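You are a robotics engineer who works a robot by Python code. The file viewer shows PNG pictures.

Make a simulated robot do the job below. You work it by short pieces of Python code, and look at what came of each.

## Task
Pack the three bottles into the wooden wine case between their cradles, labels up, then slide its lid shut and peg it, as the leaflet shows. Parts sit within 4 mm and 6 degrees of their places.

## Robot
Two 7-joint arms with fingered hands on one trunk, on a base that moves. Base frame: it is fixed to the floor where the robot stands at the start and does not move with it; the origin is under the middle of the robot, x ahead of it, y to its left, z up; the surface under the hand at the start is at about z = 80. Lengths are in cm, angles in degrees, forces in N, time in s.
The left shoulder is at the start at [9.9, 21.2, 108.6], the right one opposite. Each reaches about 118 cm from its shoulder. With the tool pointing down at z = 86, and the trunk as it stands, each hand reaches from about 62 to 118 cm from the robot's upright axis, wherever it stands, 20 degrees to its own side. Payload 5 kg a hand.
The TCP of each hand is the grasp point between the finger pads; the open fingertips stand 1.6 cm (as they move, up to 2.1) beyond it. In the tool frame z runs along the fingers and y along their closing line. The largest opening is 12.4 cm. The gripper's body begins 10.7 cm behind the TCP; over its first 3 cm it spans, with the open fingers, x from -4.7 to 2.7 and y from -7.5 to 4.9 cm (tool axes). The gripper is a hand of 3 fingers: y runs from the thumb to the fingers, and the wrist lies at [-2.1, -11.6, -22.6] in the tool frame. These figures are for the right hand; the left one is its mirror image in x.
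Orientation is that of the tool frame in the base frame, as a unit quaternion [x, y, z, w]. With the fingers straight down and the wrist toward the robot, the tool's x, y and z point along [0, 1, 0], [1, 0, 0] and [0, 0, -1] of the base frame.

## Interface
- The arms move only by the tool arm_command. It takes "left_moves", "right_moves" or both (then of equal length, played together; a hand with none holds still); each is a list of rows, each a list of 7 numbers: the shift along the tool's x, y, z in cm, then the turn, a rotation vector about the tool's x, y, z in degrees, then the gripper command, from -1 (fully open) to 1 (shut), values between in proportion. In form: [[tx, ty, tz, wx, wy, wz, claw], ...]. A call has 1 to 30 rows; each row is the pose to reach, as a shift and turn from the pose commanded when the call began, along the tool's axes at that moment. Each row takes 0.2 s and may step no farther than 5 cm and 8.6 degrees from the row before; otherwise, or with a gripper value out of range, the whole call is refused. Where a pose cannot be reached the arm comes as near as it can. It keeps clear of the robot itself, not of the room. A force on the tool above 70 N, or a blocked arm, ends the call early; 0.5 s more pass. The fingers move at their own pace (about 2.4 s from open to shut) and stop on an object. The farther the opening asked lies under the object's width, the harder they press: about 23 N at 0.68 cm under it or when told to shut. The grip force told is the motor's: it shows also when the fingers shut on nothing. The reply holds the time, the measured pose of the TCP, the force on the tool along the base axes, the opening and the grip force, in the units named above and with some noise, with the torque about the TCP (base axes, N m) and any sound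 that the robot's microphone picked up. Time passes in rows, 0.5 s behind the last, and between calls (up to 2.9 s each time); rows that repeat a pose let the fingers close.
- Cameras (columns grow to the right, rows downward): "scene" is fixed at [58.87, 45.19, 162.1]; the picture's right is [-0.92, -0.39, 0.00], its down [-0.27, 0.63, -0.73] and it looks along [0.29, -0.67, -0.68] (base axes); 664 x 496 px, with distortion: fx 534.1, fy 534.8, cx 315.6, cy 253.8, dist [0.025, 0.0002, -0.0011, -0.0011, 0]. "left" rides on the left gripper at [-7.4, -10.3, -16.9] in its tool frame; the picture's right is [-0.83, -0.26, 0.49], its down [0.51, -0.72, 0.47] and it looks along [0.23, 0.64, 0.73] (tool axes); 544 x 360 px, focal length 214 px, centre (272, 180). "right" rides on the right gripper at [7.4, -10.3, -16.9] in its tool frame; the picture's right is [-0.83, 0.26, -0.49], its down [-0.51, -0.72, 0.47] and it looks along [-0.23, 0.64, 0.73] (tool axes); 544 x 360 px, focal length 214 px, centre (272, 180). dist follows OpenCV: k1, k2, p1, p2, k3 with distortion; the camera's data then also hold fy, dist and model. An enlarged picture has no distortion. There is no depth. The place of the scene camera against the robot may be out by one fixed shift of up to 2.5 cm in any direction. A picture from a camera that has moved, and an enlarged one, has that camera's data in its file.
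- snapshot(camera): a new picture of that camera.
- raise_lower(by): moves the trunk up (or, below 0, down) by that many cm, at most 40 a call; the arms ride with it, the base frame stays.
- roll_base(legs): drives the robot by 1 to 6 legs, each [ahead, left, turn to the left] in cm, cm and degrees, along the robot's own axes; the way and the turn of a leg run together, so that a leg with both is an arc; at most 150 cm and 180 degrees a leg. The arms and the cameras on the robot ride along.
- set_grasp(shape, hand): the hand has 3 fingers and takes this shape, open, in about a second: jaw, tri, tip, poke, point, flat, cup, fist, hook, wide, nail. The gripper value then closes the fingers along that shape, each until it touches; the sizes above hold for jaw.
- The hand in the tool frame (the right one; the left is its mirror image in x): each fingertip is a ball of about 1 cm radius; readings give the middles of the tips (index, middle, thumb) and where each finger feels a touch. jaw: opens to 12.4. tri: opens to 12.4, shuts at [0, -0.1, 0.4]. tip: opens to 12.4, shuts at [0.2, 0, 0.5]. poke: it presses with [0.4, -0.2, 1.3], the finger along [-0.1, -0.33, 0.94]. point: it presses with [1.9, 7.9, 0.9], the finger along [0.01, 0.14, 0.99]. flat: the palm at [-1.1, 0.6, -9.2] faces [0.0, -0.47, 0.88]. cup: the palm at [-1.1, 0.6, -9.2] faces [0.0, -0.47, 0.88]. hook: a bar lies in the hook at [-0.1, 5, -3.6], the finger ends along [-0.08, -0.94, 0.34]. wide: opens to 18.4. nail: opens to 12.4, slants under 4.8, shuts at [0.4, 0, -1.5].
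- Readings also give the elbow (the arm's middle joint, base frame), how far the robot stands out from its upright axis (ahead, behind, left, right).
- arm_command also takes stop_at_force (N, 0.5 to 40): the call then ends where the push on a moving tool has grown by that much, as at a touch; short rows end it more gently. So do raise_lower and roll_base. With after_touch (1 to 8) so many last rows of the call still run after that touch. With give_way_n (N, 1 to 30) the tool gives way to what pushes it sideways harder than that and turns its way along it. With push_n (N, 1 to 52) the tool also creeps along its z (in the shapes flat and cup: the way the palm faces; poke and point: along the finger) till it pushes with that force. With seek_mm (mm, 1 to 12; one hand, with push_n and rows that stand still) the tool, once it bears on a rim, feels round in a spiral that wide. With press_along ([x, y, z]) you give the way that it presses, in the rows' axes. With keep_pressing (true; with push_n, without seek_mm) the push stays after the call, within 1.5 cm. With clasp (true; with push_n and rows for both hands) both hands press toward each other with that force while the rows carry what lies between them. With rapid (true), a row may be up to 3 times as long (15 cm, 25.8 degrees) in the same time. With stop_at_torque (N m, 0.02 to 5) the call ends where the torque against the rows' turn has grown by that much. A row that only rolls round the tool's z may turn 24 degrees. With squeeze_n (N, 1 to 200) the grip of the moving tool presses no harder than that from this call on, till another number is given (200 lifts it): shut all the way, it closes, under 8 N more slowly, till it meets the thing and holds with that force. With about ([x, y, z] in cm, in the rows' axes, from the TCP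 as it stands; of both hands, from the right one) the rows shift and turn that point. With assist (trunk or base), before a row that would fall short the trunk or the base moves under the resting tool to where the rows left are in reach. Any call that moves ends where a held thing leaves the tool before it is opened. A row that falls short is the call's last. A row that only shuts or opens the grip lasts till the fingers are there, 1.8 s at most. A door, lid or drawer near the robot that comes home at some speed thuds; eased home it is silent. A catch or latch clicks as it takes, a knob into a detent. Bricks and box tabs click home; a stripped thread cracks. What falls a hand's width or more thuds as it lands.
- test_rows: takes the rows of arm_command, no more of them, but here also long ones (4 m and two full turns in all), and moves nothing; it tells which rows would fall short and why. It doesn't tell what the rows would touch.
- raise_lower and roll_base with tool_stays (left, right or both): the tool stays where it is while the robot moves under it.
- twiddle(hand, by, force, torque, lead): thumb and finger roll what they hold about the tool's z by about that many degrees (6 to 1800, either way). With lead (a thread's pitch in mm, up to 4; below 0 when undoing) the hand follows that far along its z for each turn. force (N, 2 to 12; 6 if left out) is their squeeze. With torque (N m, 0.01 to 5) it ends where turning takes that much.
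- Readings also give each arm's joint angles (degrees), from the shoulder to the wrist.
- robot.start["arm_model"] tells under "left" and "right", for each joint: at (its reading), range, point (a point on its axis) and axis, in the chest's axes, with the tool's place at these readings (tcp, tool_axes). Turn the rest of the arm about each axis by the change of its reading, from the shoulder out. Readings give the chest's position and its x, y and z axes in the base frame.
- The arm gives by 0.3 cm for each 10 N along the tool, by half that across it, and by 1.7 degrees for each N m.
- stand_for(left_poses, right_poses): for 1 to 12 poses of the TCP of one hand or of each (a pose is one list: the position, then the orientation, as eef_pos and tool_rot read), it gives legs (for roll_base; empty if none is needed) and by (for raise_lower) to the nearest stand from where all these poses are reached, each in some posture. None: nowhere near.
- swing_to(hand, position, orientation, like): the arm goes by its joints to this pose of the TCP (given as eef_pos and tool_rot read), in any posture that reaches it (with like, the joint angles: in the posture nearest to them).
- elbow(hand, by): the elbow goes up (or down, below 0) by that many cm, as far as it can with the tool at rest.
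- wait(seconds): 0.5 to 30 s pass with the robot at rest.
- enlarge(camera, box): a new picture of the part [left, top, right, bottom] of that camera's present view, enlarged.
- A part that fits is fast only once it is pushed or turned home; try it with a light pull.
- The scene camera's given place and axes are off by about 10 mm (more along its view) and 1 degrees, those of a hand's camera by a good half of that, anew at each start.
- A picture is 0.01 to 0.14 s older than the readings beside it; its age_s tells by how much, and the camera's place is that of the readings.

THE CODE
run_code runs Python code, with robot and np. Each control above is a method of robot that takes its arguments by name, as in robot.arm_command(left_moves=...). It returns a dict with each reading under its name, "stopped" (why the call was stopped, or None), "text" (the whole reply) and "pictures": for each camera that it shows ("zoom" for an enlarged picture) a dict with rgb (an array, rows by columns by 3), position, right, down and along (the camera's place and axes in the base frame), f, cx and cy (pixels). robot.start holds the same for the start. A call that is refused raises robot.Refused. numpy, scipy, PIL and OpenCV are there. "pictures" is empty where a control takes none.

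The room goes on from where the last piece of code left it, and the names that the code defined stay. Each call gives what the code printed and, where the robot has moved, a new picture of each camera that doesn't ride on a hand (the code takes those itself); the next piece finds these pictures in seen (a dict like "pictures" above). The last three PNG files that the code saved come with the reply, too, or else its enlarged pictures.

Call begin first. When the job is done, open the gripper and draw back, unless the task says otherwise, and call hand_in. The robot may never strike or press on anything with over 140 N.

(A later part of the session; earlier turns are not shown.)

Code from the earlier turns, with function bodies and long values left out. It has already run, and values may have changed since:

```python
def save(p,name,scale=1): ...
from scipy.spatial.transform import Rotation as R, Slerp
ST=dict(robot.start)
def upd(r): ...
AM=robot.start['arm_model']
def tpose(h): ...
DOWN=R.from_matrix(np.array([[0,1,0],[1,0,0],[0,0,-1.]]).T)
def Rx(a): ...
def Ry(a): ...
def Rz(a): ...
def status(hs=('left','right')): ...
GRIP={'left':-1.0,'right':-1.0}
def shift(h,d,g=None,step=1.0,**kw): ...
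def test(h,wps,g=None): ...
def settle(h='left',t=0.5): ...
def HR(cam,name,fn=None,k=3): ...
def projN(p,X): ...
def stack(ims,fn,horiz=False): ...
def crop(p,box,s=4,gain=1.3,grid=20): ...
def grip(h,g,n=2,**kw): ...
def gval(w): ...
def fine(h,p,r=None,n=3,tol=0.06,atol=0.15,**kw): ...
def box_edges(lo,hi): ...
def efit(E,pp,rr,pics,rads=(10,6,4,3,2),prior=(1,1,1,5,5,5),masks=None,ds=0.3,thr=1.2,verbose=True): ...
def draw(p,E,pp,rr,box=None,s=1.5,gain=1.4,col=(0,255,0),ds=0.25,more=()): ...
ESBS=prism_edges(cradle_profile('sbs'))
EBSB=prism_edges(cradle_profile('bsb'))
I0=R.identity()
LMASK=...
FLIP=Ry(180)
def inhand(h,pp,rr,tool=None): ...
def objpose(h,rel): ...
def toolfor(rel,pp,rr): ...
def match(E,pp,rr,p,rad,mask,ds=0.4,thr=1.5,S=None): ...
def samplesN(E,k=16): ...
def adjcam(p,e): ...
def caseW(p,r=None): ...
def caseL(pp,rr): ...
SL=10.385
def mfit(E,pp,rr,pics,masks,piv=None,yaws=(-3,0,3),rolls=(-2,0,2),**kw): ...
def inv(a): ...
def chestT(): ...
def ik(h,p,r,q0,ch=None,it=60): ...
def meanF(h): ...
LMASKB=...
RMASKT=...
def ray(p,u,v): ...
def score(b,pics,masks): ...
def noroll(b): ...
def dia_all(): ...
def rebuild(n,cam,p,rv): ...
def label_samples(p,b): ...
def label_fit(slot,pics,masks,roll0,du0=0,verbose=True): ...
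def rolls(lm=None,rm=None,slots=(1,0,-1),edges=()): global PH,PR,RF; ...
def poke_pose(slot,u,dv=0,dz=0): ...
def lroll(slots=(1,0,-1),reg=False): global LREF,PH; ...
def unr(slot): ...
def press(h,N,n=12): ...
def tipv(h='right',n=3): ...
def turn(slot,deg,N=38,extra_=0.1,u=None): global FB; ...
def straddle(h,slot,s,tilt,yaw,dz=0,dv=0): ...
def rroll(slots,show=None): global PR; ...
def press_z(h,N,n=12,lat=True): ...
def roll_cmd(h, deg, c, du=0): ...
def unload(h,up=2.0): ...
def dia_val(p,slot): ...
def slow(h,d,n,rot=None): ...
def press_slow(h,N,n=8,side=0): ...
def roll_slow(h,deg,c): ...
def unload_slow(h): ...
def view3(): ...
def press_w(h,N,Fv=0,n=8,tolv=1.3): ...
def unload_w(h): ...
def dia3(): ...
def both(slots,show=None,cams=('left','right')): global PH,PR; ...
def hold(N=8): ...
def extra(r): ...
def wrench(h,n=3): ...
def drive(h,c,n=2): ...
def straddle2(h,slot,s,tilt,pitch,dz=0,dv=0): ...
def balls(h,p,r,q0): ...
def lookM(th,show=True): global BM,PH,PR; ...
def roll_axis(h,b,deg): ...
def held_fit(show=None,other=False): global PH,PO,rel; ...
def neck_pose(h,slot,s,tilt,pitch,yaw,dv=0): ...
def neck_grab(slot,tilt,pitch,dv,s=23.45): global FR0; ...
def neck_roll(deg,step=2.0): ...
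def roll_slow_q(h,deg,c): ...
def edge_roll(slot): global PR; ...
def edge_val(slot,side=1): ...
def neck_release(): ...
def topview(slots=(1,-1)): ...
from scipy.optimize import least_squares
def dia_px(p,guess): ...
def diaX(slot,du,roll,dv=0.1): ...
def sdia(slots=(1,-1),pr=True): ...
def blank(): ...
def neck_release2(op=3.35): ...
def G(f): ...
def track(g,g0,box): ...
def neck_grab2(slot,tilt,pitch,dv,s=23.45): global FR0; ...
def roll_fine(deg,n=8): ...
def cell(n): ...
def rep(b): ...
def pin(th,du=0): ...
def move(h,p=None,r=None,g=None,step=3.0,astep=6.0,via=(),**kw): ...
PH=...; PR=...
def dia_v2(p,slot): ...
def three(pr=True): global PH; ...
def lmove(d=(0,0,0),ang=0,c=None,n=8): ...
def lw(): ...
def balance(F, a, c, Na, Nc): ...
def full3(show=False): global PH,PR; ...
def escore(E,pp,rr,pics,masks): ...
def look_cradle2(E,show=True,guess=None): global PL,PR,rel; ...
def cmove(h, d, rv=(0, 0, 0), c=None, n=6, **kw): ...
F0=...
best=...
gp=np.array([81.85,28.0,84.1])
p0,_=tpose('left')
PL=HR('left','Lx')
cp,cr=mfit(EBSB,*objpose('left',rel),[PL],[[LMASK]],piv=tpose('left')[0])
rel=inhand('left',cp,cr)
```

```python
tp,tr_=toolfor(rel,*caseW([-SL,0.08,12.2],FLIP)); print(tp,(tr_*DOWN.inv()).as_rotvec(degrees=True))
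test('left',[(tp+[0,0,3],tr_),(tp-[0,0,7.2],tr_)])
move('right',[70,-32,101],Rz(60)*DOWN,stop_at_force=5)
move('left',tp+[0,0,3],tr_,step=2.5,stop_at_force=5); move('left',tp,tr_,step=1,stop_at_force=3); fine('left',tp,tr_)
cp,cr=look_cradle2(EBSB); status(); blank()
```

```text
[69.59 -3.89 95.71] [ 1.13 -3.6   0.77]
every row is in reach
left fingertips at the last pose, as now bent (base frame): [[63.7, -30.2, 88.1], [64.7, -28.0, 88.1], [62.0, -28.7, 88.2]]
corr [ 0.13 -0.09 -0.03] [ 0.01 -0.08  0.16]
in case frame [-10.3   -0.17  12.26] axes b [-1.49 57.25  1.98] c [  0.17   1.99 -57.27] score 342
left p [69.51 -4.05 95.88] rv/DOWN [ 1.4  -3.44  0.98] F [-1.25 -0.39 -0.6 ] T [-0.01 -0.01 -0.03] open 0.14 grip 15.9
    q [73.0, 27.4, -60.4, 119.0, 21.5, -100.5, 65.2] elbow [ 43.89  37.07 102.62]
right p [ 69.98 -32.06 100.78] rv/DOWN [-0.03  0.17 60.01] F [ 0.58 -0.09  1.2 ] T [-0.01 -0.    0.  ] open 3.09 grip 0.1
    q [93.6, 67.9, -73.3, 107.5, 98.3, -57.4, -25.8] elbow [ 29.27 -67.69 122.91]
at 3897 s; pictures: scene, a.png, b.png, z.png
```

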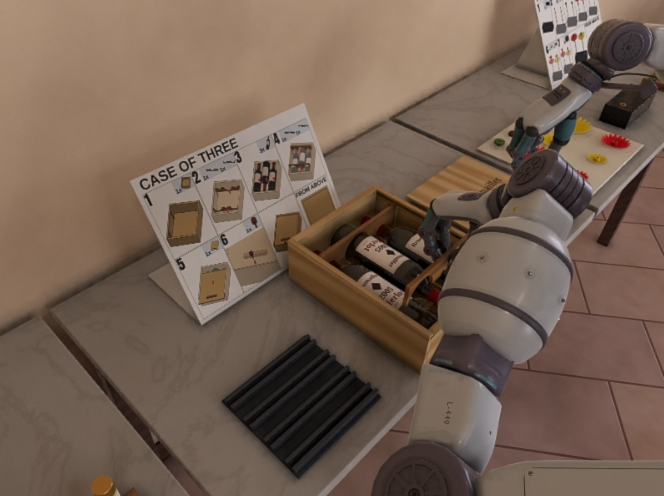

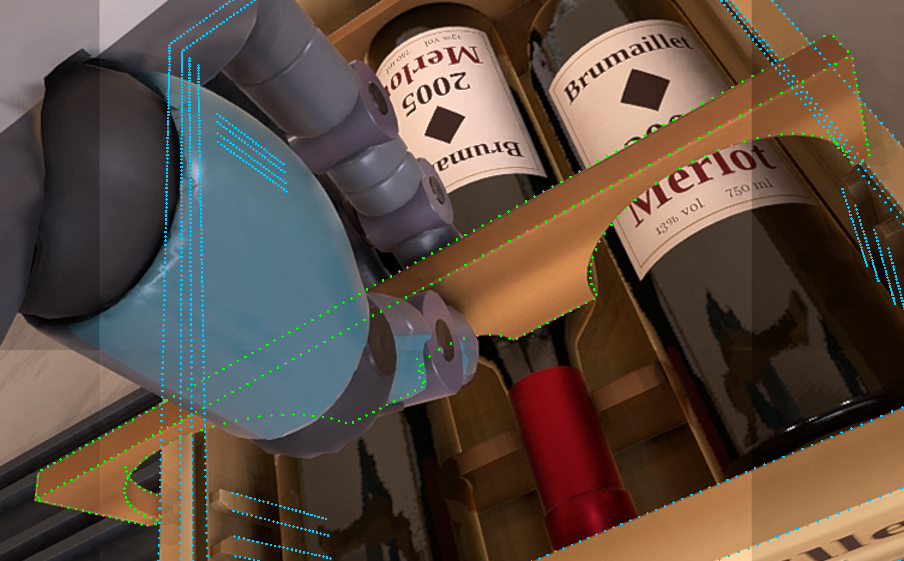

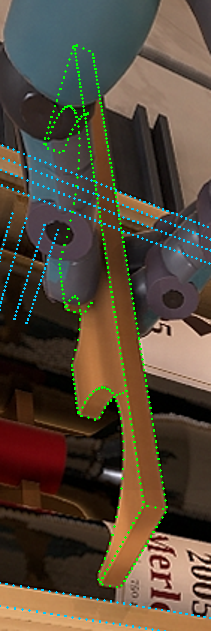

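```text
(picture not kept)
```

```python
def align(E,u,z,n=3,v=0.03):
    global cp,cr
    for i in range(n):
        l,lr=caseL(cp,cr); b=lr.apply([0,1,0]); b=b*np.sign(b[1]); c=lr.apply([0,0,1])
        e=np.array([u-l[0],v-l[1],z-l[2]]); rv=np.degrees([-b[2],c[0]*0.5,b[0]])
        if abs(e[0])<0.12 and abs(e[1])<0.11 and abs(e[2])<0.3 and abs(rv[2])<0.45 and abs(rv[0])<0.7: return True
        cmove('left',e*[0.9,0.9,1],rv*0.9,c=cp,n=4); cp,cr=look_cradle2(E,show=False)
    return False
ok=align(EBSB,-SL,11.4,n=4); print(ok)
if ok:
    l,lr=caseL(cp,cr); F0=meanF('left')
    cmove('left',[(-SL-l[0])*0.7,(0.03-l[1])*0.7,7.8-l[2]],n=12,stop_at_force=2.5); print(meanF('left')-F0); status(['left'])
    cp,cr=look_cradle2(EBSB)
blank()
```

```text
corr [ 0.13 -0.15 -0.01] [ 0.02 -0.08  0.16]
in case frame [-10.32  -0.02  11.39] axes b [-0.36 57.3  -0.01] c [  0.2   -0.01 -57.3 ] score 361
True
[-0.36  0.48  0.15]
left p [69.6  -3.69 91.39] rv/DOWN [-0.57 -3.49 -0.1 ] F [-0.61 -0.35 -0.6 ] T [-0.01  0.03  0.01] open 0.15 grip 16.2
    q [69.4, 29.4, -61.4, 118.1, 19.5, -94.0, 65.7] elbow [ 41.64  38.56 100.42]
corr [ 0.02 -0.13  0.  ] [ 0.   -0.08  0.16]
in case frame [-10.37   0.01   7.77] axes b [-0.05 57.29 -0.82] c [ -0.94  -0.82 -57.29] score 363
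at 3903 s; pictures: scene, a.png, b.png, z.png
```

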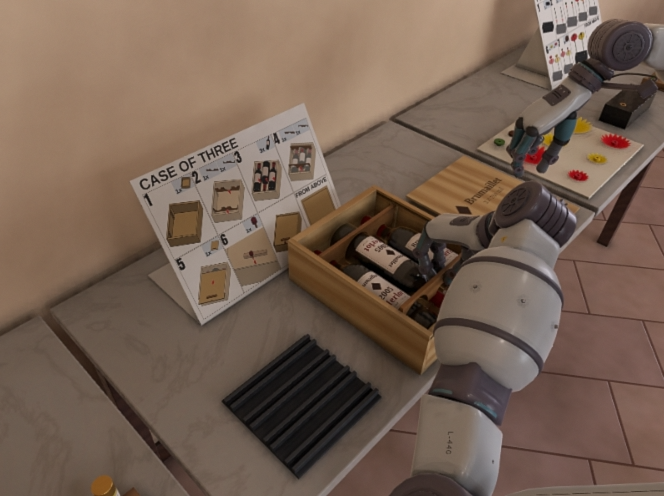

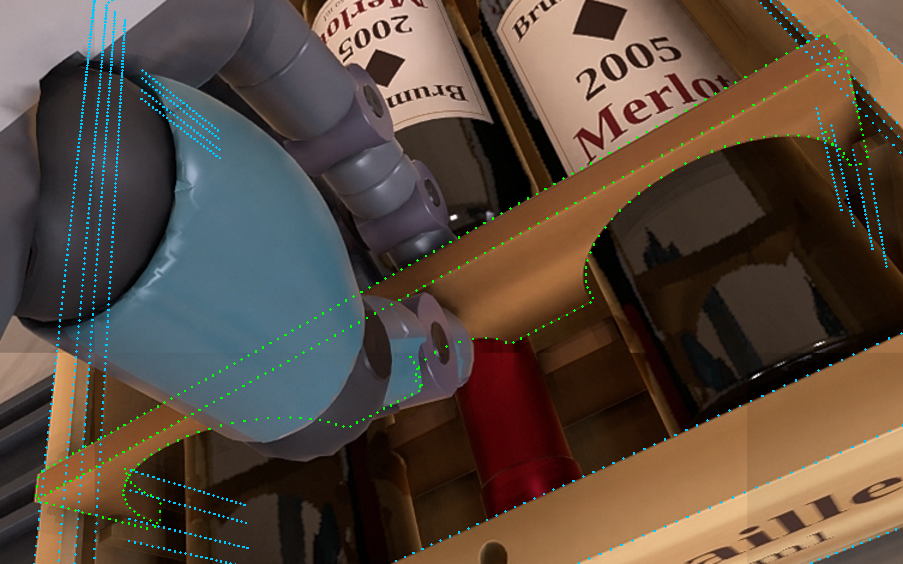

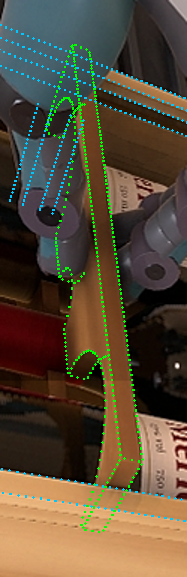

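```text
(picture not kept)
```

```python
grip('left',1,2,squeeze_n=8)
cmove('left',[0,0.02,-2.2],[0.7,0,0],n=10,stop_at_force=2.5); print(meanF('left')-F0,ST['left_touch'])
if not ST['stopped']:
    cmove('left',[0,0,-0.8],n=10,stop_at_force=2.0); print(meanF('left')-F0,ST['left_touch'])
cp,cr=look_cradle2(EBSB); blank()
```

```text
left opening 0.17 grip 8.6 tips [[-0.92, 0.99, 0.61], [1.52, 0.95, 0.56], [0.0, -1.22, 0.45]] 
  >> stopped in row 11 (left hand): the force on the tool changed by as much as was asked; the commanded pose now lies on the row's line, as far along as the tool got
[ 0.47 -0.22  0.03] [[-0.87, 0.3, 0.44], [1.52, 0.31, 0.5], [-0.13, -0.49, 0.43]]
  >> stopped in row 10 (left hand): the force on the tool changed by as much as was asked; the commanded pose now lies on the row's line, as far along as the tool got
[0.46 0.31 0.66] [[-0.93, 0.28, 0.44], [1.54, 0.35, 0.49], [-0.11, -0.5, 0.38]]
corr [ 0.14  0.05 -0.15] [ 0.01 -0.07  0.17]
in case frame [-10.35   0.23   5.05] axes b [ 0.37 57.3  -0.64] c [  0.69  -0.64 -57.29] score 298
at 3911 s; pictures: scene, a.png, b.png, z.png
```

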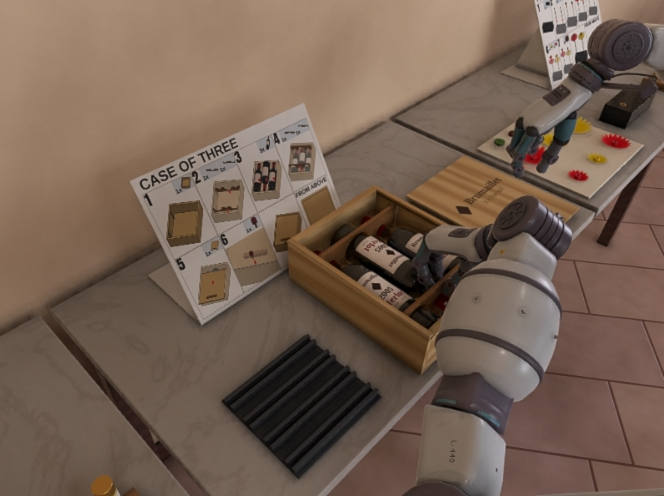

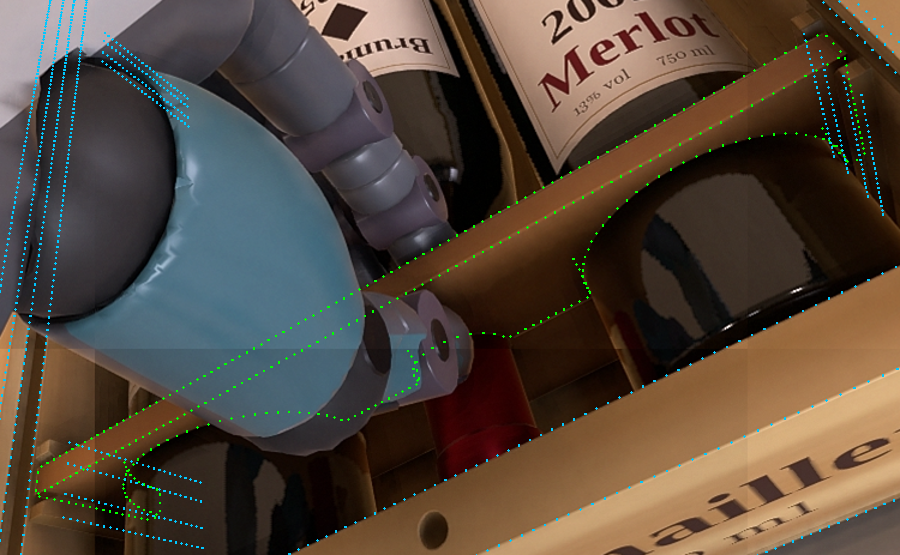

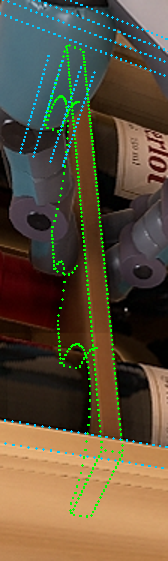

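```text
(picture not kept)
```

```python
grip('left',gval(1.4),4,squeeze_n=200); print(ST['left_touch'],meanF('left')-F0)
shift('left',[0.1,0,2.5],step=0.4,stop_at_force=3); shift('left',[2,0,9],step=1.5)
move('left',[86,7,101],Rz(-90)*DOWN,via=[([78,4,102],Rz(-45)*DOWN)],stop_at_force=5); move('right',[86,-15,101],Rz(90)*DOWN,via=[([78,-24,102],Rz(75)*DOWN)],stop_at_force=5); settle()
o=full3()
for E,u in ((ESBS,SL),(EBSB,-SL)):
    cp,cr=efit(E,*caseW([u,0,5.1],FLIP),[PH,PR],masks=[[LMASKB],[RMASKT]],rads=(4,3,2),verbose=False,prior=(.3,.3,.3,1,1,1)); l,lr=caseL(cp,cr); print(l,(lr*FLIP.inv()).as_rotvec(degrees=True),'top',l+lr.apply([0,0,-4.45]))
save(PH,'a.png',0.7); save(PR,'b.png',0.7); blank()
```

```text
left opening 1.28 grip 0.0 tips [[-0.92, 1.75, 0.5], [1.56, 1.69, 0.51], [-0.05, -1.84, 0.37]] 
None [0.13 0.29 0.49]
corr [-0.39 -0.25 -0.42] [-0.03 -0.17  0.1 ]
  dia 1 [-0.55 15.31  2.23] [-0.27 10.52  2.45]
  slot  1 du -0.46 | dv body 0.02 neck 0.03 | dz body -0.73 neck -0.16 | roll 10.7 [61] med 0.29
  dia 0 None [ 0.02 -9.34  2.33]
  slot  0 du -0.01 | dv body -0.11 neck -0.04 | dz body 0.10 neck 0.05 | roll -8.8 [43] med 0.02
  slot  0 du -0.01 | dv body 0.22 neck 0.32 | dz body 0.06 neck 0.07 | roll -13.5 [38, 83] med 0.21
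  dia -1 None [-0.18 -8.55  2.36]
  slot -1 du -0.34 | dv body 0.02 neck 0.08 | dz body -0.21 neck -0.09 | roll -11.0 [53] med 0.23
  slot -1 du -0.13 | dv body 0.16 neck 0.26 | dz body -0.10 neck 0.08 | roll -11.3 [46, 58] med 0.23
[10.33  0.02  5.09] [ 0.39  0.34 -0.21] top [10.35 -0.01  9.54]
[-10.44   0.     5.14] [ 0.42 -0.44 -0.08] top [-10.47  -0.03   9.59]
at 3937 s; pictures: scene, a.png, b.png, z.png
```

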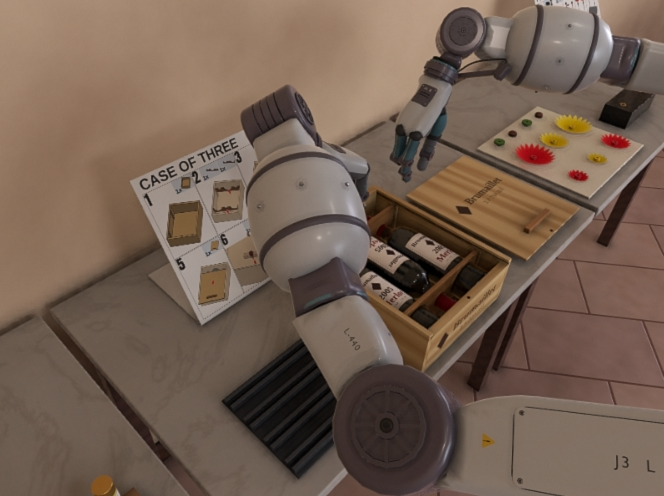

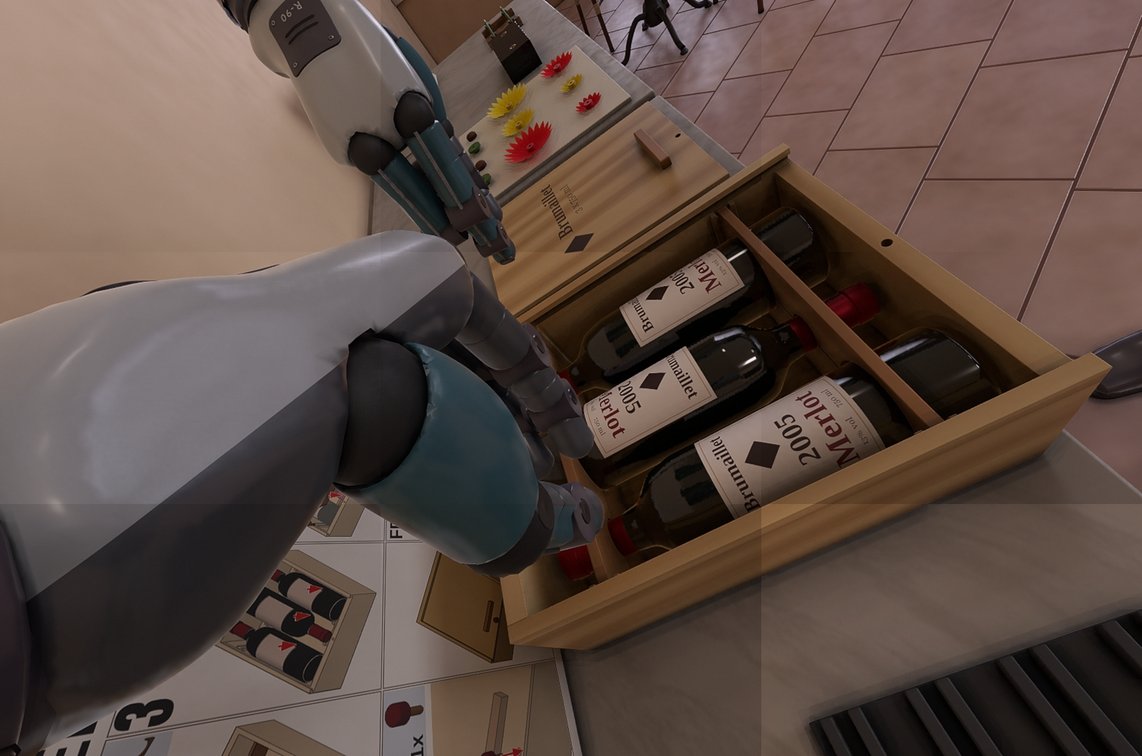

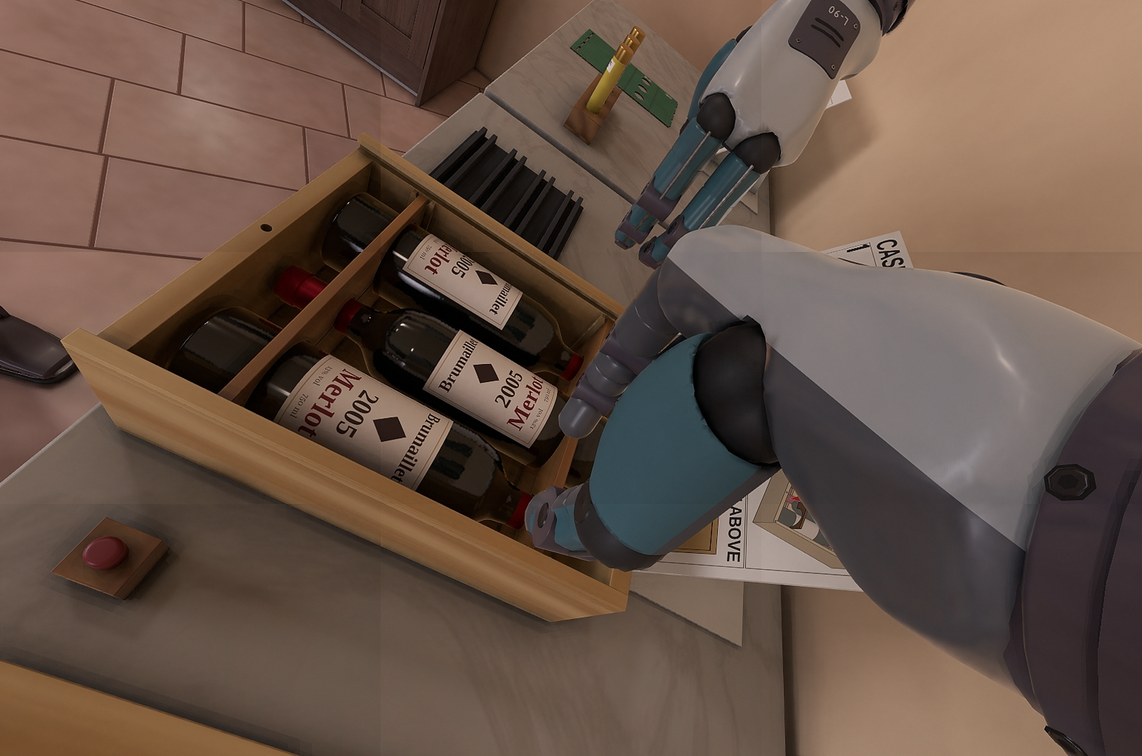

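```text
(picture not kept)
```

```python
move('left',[80,24,103],Rz(-70)*DOWN,stop_at_force=5)
move('right',[66,-36,97],Rz(20)*DOWN,via=[([78,-28,103],Rz(60)*DOWN)],stop_at_force=5)
upd(robot.set_grasp(shape='jaw',hand='right')); GRIP['right']=-1; grip('right',gval(3.0),8,squeeze_n=200)
move('right',[68.3,-41.5,90],DOWN,stop_at_force=4); settle(); P1=HR('right','Rl1'); save(P1,'a.png',0.7)
move('right',[62,-44,86.5],Ry(-30)*DOWN,via=[([63,-43,91],Ry(-15)*DOWN)],stop_at_force=4); settle(); P2=HR('right','Rl2'); save(P2,'b.png',0.7); status(); blank()
```

```text
right opening 3.21 grip 0.0 tips [[0.81, 2.45, 0.49], [-1.55, 2.47, 0.54], [0.06, -2.56, 0.27]] 
left p [ 80.07  23.74 103.04] rv/DOWN [ -0.14  -0.2  -70.12] F [-0.45 -0.5  -0.7 ] T [0.   0.   0.01] open 1.28 grip 0.2
    q [80.8, 48.5, -44.0, 88.0, 92.0, -80.5, -40.8] elbow [ 38.99  51.99 112.77]
right p [ 61.97 -43.91  86.56] rv/DOWN [  0.31 -30.05   0.26] F [-0.08 -0.35  0.  ] T [ 0.04 -0.02  0.01] open 3.18 grip 0.0
    q [66.6, 86.4, -85.4, 127.1, -27.8, -43.8, 110.5] elbow [ 13.88 -72.24 123.9 ]
at 3972 s; pictures: scene, a.png, b.png, z.png
```

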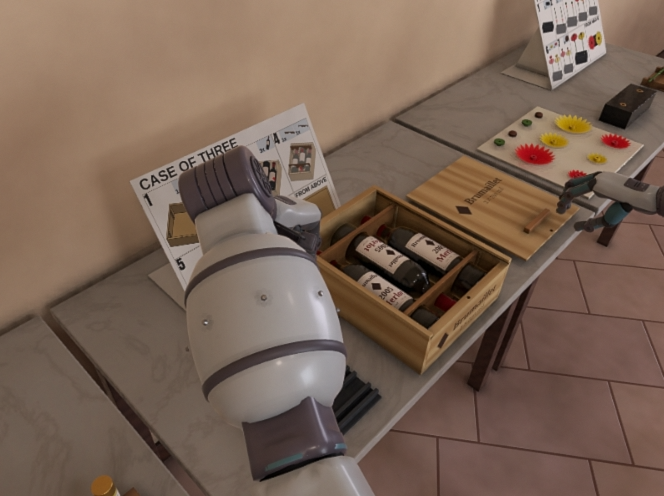

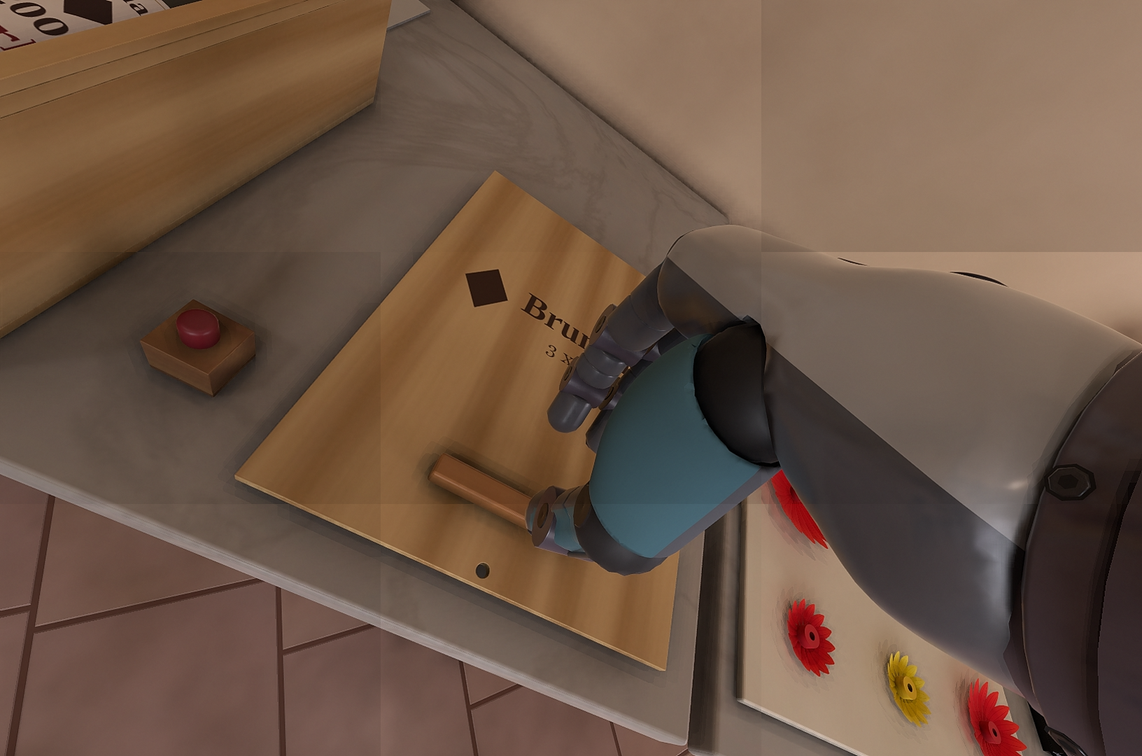

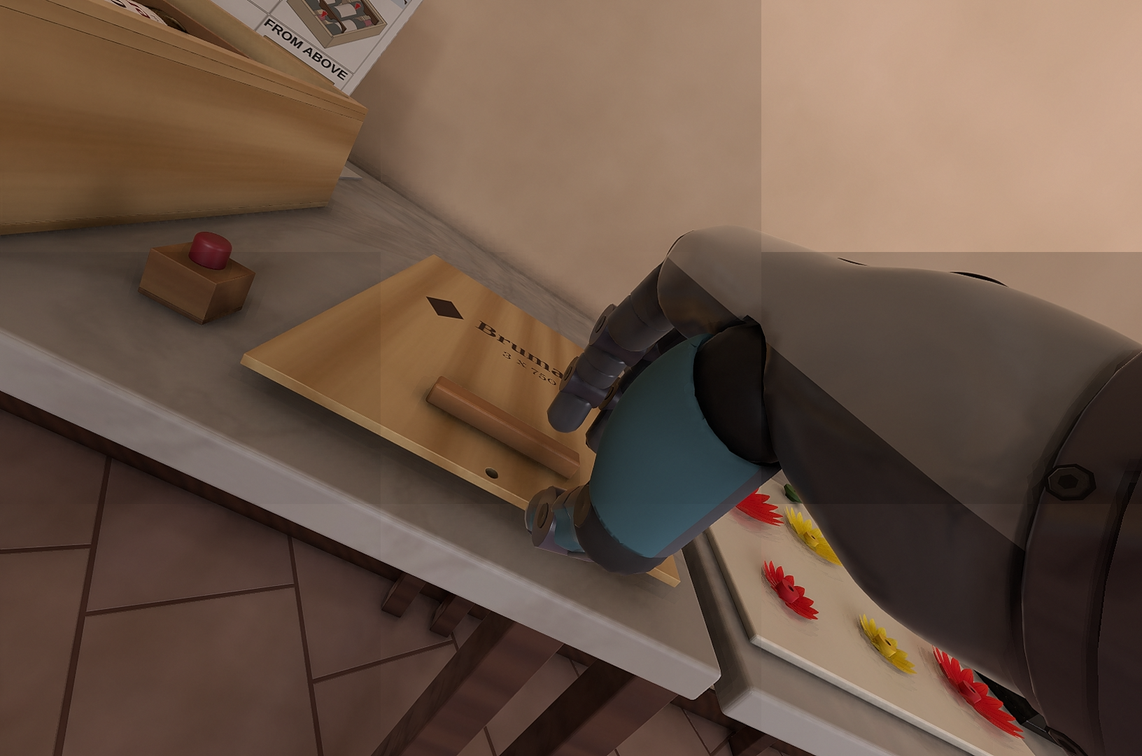

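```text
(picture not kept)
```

```python
def tri(pp_):
    A=np.zeros((3,3)); bb=np.zeros(3)
    for p,u,v in pp_:
        o,d=ray(p,u,v); d=d/np.linalg.norm(d); M=np.eye(3)-np.outer(d,d); A+=M; bb+=M@o
    X=np.linalg.solve(A,bb); return X,[np.round(projN(p,np.array([X]))[0]-[u,v],1) for p,u,v in pp_]
k=1/0.7
for n,a_,b_ in [('nl',(236,475),(243,355)),('fl',(496,170),(435,254)),('nr',(665,668),(680,582)),('hole',(483,571),(491,473))]:
    print(n,*tri([(P1,a_[0]*k,a_[1]*k),(P2,b_[0]*k,b_[1]*k)]))
stack([crop(P1,(580,620,800,840),3.5,1.5,grid=0),crop(P2,(580,510,860,730),3.5,1.5,grid=0)],'a.png',True)
crop(P2,(320,470,480,590),6,1.5,grid=0).save('b.png')
```

```text
nl [ 63.79 -28.88  81.95] [array([-1.3, -0.2]), array([1.2, 0.6])]
fl [ 95.73 -28.94  82.3 ] [array([-0.6, -0.4]), array([0.5, 0.3])]
nr [ 63.84 -54.4   82.01] [array([2.7, 1.9]), array([-3.1, -0.7])]
hole [ 64.48 -41.62  82.12] [array([0.6, 0.3]), array([-0.7, -0.2])]
at 3972 s; pictures: a.png, b.png
```

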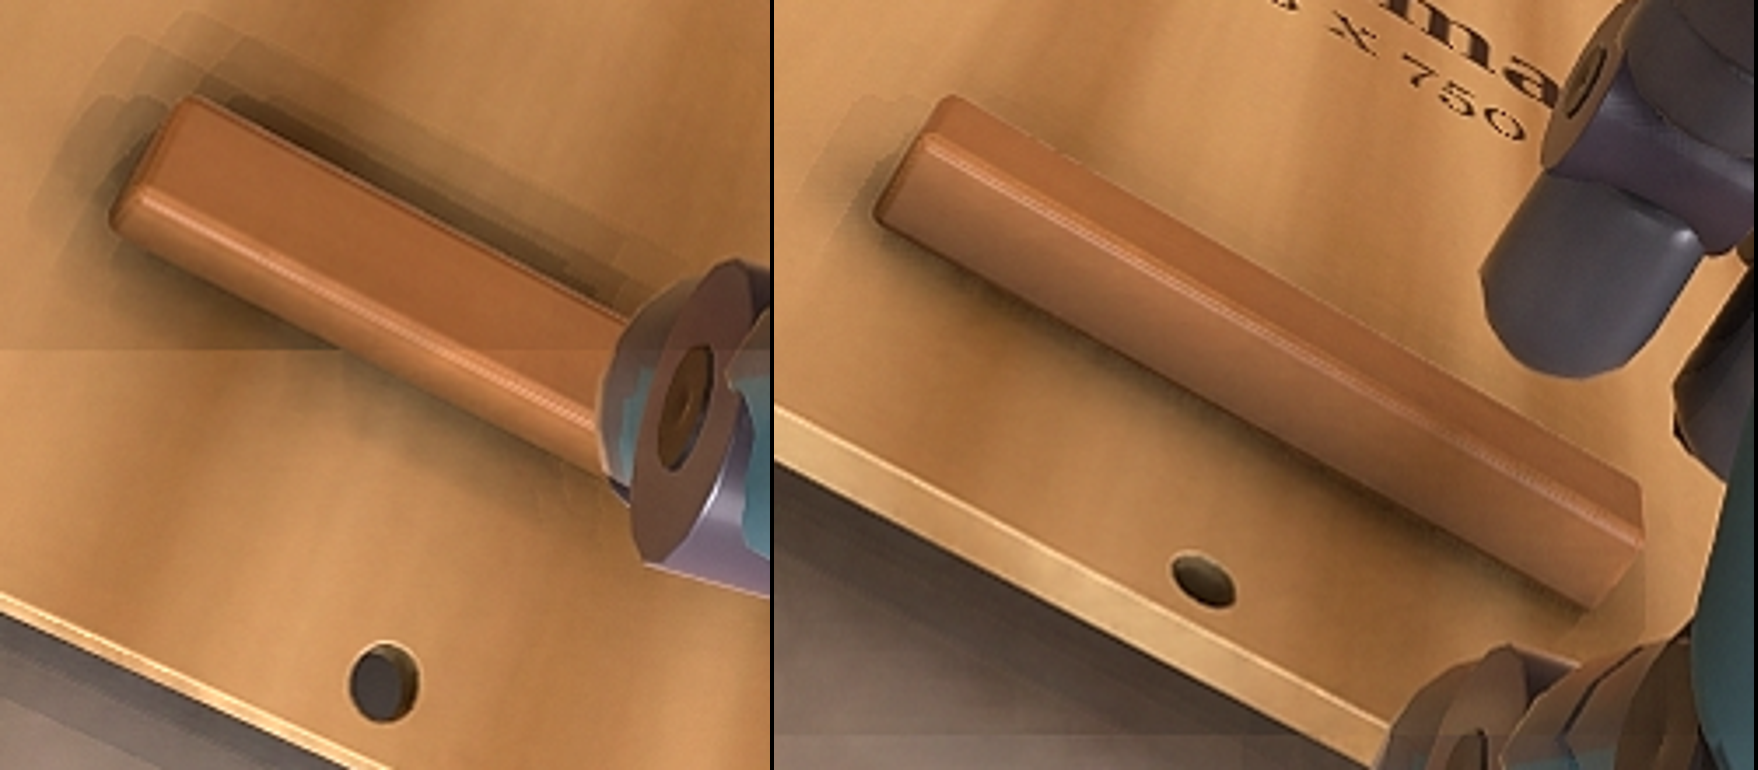

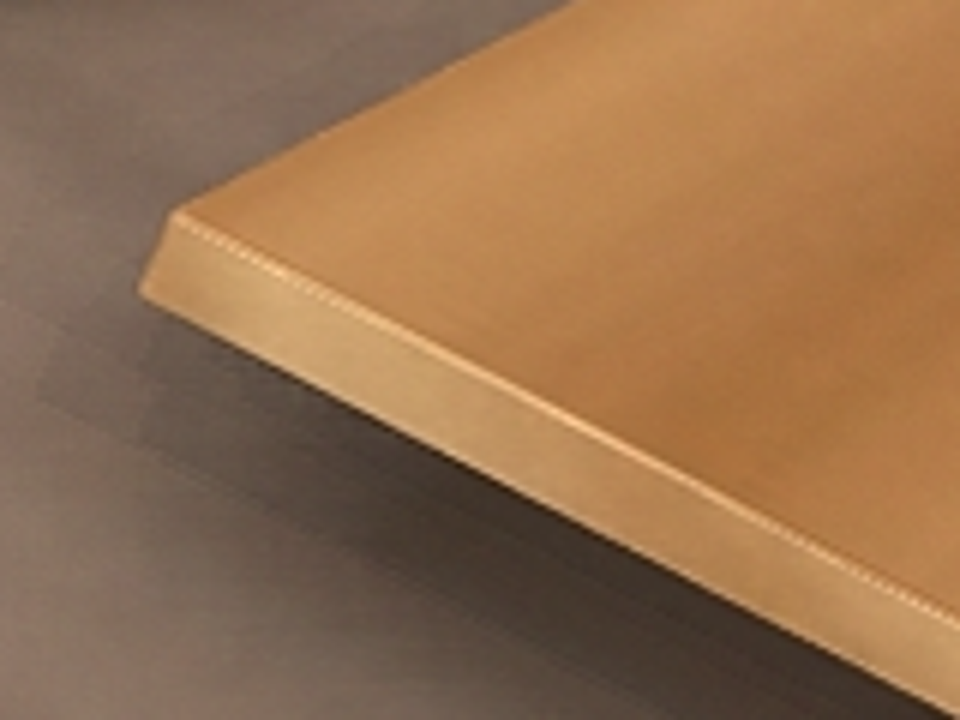

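```python
LP=dict(L=32.4,hw=12.77,T=0.55,x0=3.9,x1=5.2,hh=5.0,hz=1.4)
def lid_edges(c):
    E=box_edges([0,-c['hw'],-c['T']],[c['L'],c['hw'],0]); H=box_edges([c['x0'],-c['hh'],0],[c['x1'],c['hh'],c['hz']]); return E+H
print(tri([(P1,580+143/3.5,620+190/3.5),(P2,580+(928-774)/3.5,510+137/3.5)]),tri([(P1,580+192/3.5,620+96/3.5),(P2,580+(950-774)/3.5,510+94/3.5)]))
keys=list(LP); x=np.r_[63.8,-41.65,81.98,0,0,0,[LP[k] for k in keys],np.zeros(12)]; xi=x.copy(); nk=len(keys); PP=[P1,P2]
for rad in(8,6,4,3,2):
    c=dict(zip(keys,x[6:6+nk])); S=samplesN(lid_edges(c),30); rr=R.from_rotvec(np.radians(x[3:6]))
    MM=[match(None,x[:3],rr,adjcam(p,x[6+nk+6*i:12+nk+6*i]),rad,[RMASKT],S=S) for i,p in enumerate(PP)]
    Sb=S[:,:3].copy(); xb0=x[6:6+nk].copy(); dS=[(samplesN(lid_edges({**c,k:c[k]+0.01}),30)[:,:3]-Sb)/0.01 for k in keys]
    def f(y):
        Sx=Sb+np.tensordot(y[6:6+nk]-xb0,dS,1); W=y[:3]+R.from_rotvec(np.radians(y[3:6])).apply(Sx)
        o=[w*np.einsum('ij,ij->i',projN(adjcam(p,y[6+nk+6*i:12+nk+6*i]),W[idx])-m,nn) for i,(p,(idx,m,nn,w)) in enumerate(zip(PP,MM))]
        return np.concatenate(o+[(y[6+nk:].reshape(-1,6)/[.05,.05,.05,.1,.1,.1]).ravel(),(y[6:6+nk]-xi[6:6+nk])/0.4,y[3:5]/0.1])
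    so=least_squares(f,x,loss='cauchy',f_scale=max(0.7,rad/4),max_nfev=25); x=so.x
print(x[:6],{k:round(v,2) for k,v in zip(keys,x[6:6+nk])},np.median(np.abs(so.fun))); print(x[6+nk:].reshape(-1,6))
LP=dict(zip(keys,x[6:6+nk])); ELID=lid_edges(LP); LID=(x[:3].copy(),R.from_rotvec(np.radians(x[3:6])))
draw(adjcam(P1,x[6+nk:12+nk]),ELID,*LID,s=1.3).save('a.png'); draw(adjcam(P2,x[12+nk:]),ELID,*LID,s=1.6).save('b.png')
```

```text
(array([ 67.58, -36.77,  83.47]), [array([0.8, 0.3]), array([-0.8, -0.3])]) (array([ 68.77, -36.74,  83.47]), [array([0.2, 0.1]), array([-0.2, -0.1])])
[ 63.67 -41.68  82.21   0.09   0.     0.05] {'L': np.float64(32.29), 'hw': np.float64(12.76), 'T': np.float64(0.62), 'x0': np.float64(3.97), 'x1': np.float64(5.17), 'hh': np.float64(4.97), 'hz': np.float64(1.23)} 0.23394718840555906
[[-0.02 -0.01 -0.17  0.01  0.16 -0.03]
 [ 0.02  0.01  0.01 -0.05  0.01  0.33]]
at 3972 s; pictures: a.png, b.png
```

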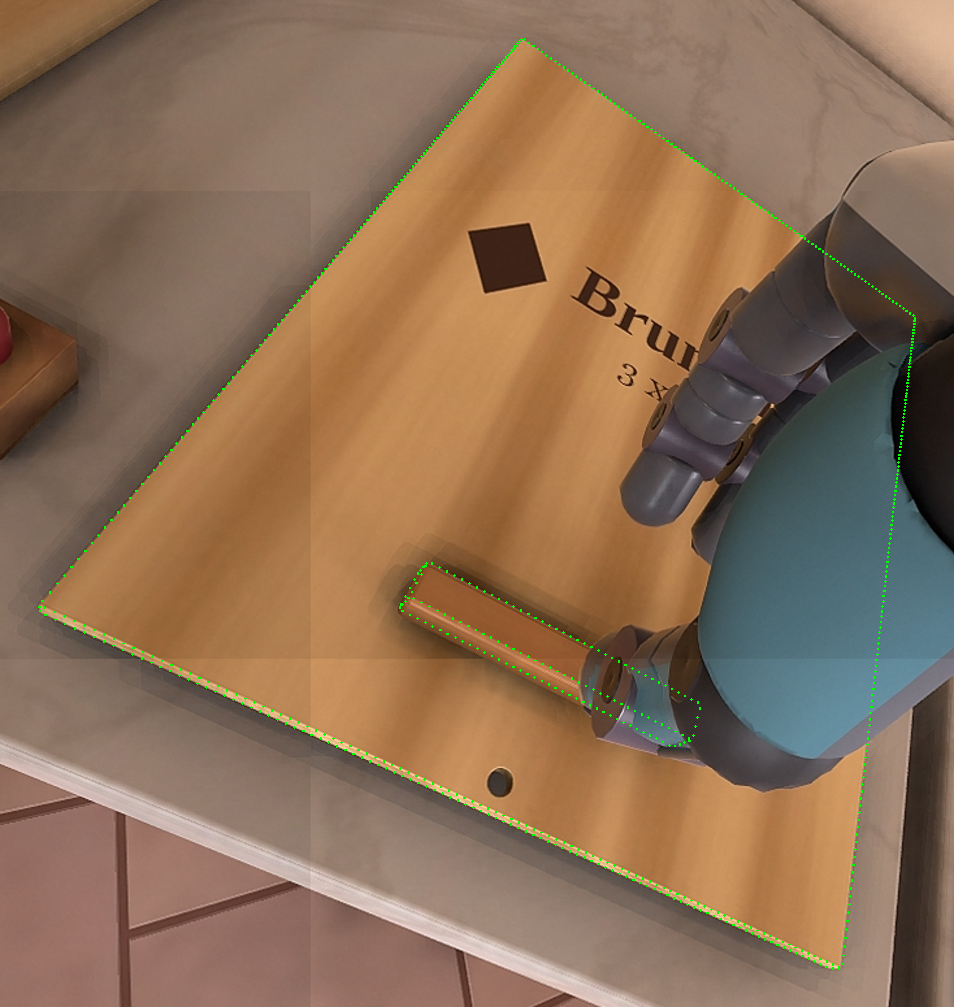

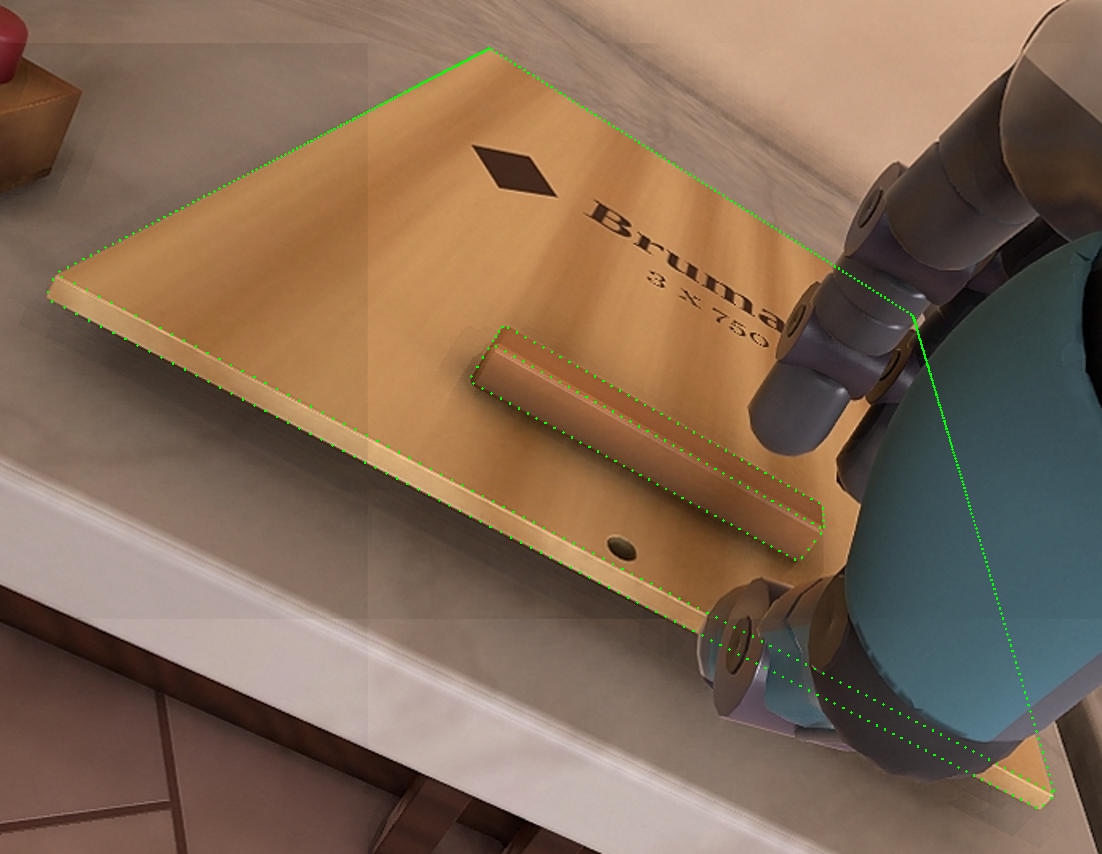

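```python
def clasp_pose(h,lid,gap=0.0,x=14.5,dz=-0.3,tilt=12):
    s=1 if h=='left' else -1
    return lid[0]+lid[1].apply([x,s*(LP['hw']+0.85+gap),dz]),lid[1]*Rx(-s*tilt)*DOWN
for h in('left','right'):
    p_,r_=clasp_pose(h,LID); print(h,p_); 
print([k for k in ST if 'stand' in k or 'base' in k or 'ahead' in k],{k:ST[k] for k in ST if 'base' in k or 'stand' in k or 'out' in k})
```

```text
left [ 78.16 -28.06  81.94]
right [ 78.18 -55.27  81.89]
['stands out'] {'stands out': [81.7, 26.0, 64.8, 76.8], "left joints allow a turn about the tool's z of": [130.0, -200.0], "right joints allow a turn about the tool's z of": [120.0, -280.0], 'left hand out of reach, approached as far as the arm can': 'row 2 (row 2: the arm is stretched; short by 0.8 cm and 0.0 degrees)', 'right hand out of reach, approached as far as the arm can': 'row 11 (row 11: joint 2, 6 at its end (1 is at the shoulder); short by 0.7 cm and 6.0 degrees)'}
at 3972 s; pictures: none, as the robot has not moved
```

```python
c0,C0=chestT(); print(c0,C0.round(2),{k:v for k,v in ST.items() if 'robot' in k or 'drive' in k or 'heading' in k}, list(ST.keys()))
print(AM['left']['range'],AM['right']['range'])
QL=np.array([77,26,-56,88,28,-75,50.]); QR=np.array([80,40,-70,100,30,-70,50.])
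def margin(h,q):
    lo,hi=np.array(AM[h]['range']).T; return np.minimum(q-lo,hi-q).min()
for du,dv in ((0,0),(0,-20),(0,-38),(-8,-38)):
    ch=(c0+[du,dv,0],C0)
    for h,q0 in (('left',QL),('right',QR)):
        q,e,pts=ik(h,*clasp_pose(h,LID),q0,ch); print(du,dv,h,q.round(0),'err %.2f margin %.0f'%(e,margin(h,q)),'elbow',pts[3].round(0))
LINS=caseW([-17.05-32.4,0,10.35],I0)
for du,dv in ((-20,0),(-30,0),(-40,0)):
    ch=(c0+[du,dv,0],C0)
    for h,q0 in (('left',QL),('right',QR)):
      for adv in (-2,11):
        q,e,pts=ik(h,*clasp_pose(h,(LINS[0]+[adv,0,0],LINS[1])),q0,ch); print(du,dv,adv,h,q.round(0),'err %.2f margin %.0f'%(e,margin(h,q)),'elbow',pts[3].round(0))
```

```text
[  7.3   -3.4  129.36] [[ 0.92  0.    0.39]
 [-0.    1.   -0.  ]
 [-0.39 -0.    0.92]] {'robot x, y, heading': [1.56, -4.06, -21.7]} ['stopped', 'text', 'time_s', 'left_eef_pos', 'left_tool_rot', 'left_force', 'left_ft_torque', 'left_opening', 'left_grip_force', 'left_shape', 'left_fingertips', 'left_joint angles', 'left_elbow', 'right_eef_pos', 'right_tool_rot', 'right_force', 'right_ft_torque', 'right_opening', 'right_grip_force', 'right_shape', 'right_fingertips', 'right_joint angles', 'right_elbow', 'trunk travel left (down, up)', 'robot x, y, heading', 'stands out', 'chest position', 'chest axes', 'pictures', 'arm_model', "left joints allow a turn about the tool's z of", 'left_mean force', 'right_mean force', "right joints allow a turn about the tool's z of", 'left_touch', 'right_touch', 'stopped in row 11 (left hand)', 'left hand out of reach, approached as far as the arm can', 'right hand out of reach, approached as far as the arm can', 'stopped in row 7 (right hand)', 'stopped in row 14 (right hand)', 'stopped in row 7 (left hand)', 'stopped in row 6 (right hand)', 'stopped in row 5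 (right hand)', 'stopped in row 1 (right hand)', 'stopped in row 8 (right hand)', 'stopped in row 8 (left hand)', 'stopped in row 5 (left hand)', 'stopped in row 11 (right hand)', 'stopped in row 15 (left hand)', 'stopped in row 10 (right hand)', 'right_still pressing with', 'stopped in row 14 (left hand)', 'stopped in row 6 (left hand)', 'stopped in row 4 (left hand)', 'stopped in row 13 (left hand)', 'stopped in row 9 (left hand)', 'stopped in row 10 (left hand)']
[[-66.0, 170.0], [-23.0, 147.0], [-147.0, 147.0], [2.0, 144.0], [-164.0, 164.0], [-115.0, 115.0], [-172.0, 172.0]] [[-66.0, 170.0], [-23.0, 147.0], [-147.0, 147.0], [2.0, 144.0], [-164.0, 164.0], [-115.0, 115.0], [-172.0, 172.0]]
0 0 left [ 70.   3. -64.  83.  15. -76.  69.] err 0.01 margin 26 elbow [46. 17. 97.]
0 0 right [ 71.  70. -66.  84.  80. -35.  16.] err 0.00 margin 60 elbow [ 25. -68. 117.]
0 -20 left [ 65.  24. -58.  99.  22. -73.  63.] err 0.00 margin 42 elbow [41. 14. 97.]
0 -20 right [ 69.  60. -63.  99.  51. -46.  48.] err 0.02 margin 45 elbow [ 29. -85. 111.]
0 -38 left [ 61.  41. -51. 104.  33. -65.  55.] err 0.00 margin 40 elbow [ 34.   9. 100.]
0 -38 right [ 70.  46. -64. 103.  36. -59.  62.] err 0.00 margin 41 elbow [ 36. -94. 105.]
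-8 -38 left [ 67.  35. -52.  90.  36. -62.  48.] err 0.00 margin 53 elbow [ 31.   5. 101.]
-8 -38 right [ 75.  39. -64.  90.  40. -56.  55.] err 0.00 margin 54 elbow [ 33. -91. 106.]
-20 0 -2 left [ 55.  52. -48. 130.  32. -77.  66.] err 0.00 margin 14 elbow [  8.  54. 103.]
-20 0 11 left [ 64.  43. -48. 112.  37. -73.  56.] err 0.00 margin 32 elbow [ 15.  49. 102.]
-20 0 -2 right [ 67.  57. -62. 130.  34. -71.  73.] err 0.01 margin 14 elbow [ 10. -63. 109.]
-20 0 11 right [ 73.  49. -61. 112.  40. -67.  63.] err 0.00 margin 32 elbow [ 16. -58. 108.]
-30 0 -2 left [ 62.  45. -48. 116.  36. -74.  59.] err 0.01 margin 28 elbow [  3.  50. 102.]
-30 0 11 left [ 71.  36. -49.  95.  39. -69.  48.] err 0.00 margin 46 elbow [ 10.  44. 103.]
-30 0 -2 right [ 72.  51. -61. 116.  39. -68.  65.] err 0.00 margin 28 elbow [  5. -60. 108.]
-30 0 11 right [ 79.  41. -62.  95.  44. -63.  54.] err 0.02 margin 49 elbow [ 12. -54. 109.]
-40 0 -2 left [ 68.  39. -49. 101.  39. -70.  51.] err 0.00 margin 43 elbow [ -1.  46. 103.]
-40 0 11 left [ 78.  29. -50.  76.  43. -64.  39.] err 0.00 margin 51 elbow [  6.  38. 106.]
-40 0 -2 right [ 77.  44. -62. 100.  43. -64.  57.] err 0.01 margin 44 elbow [  0. -55. 108.]
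-40 0 11 right [ 84.  33. -63.  76.  49. -58.  44.] err 0.00 margin 56 elbow [  7. -48. 110.]
at 3972 s; pictures: none, as the robot has not moved
```

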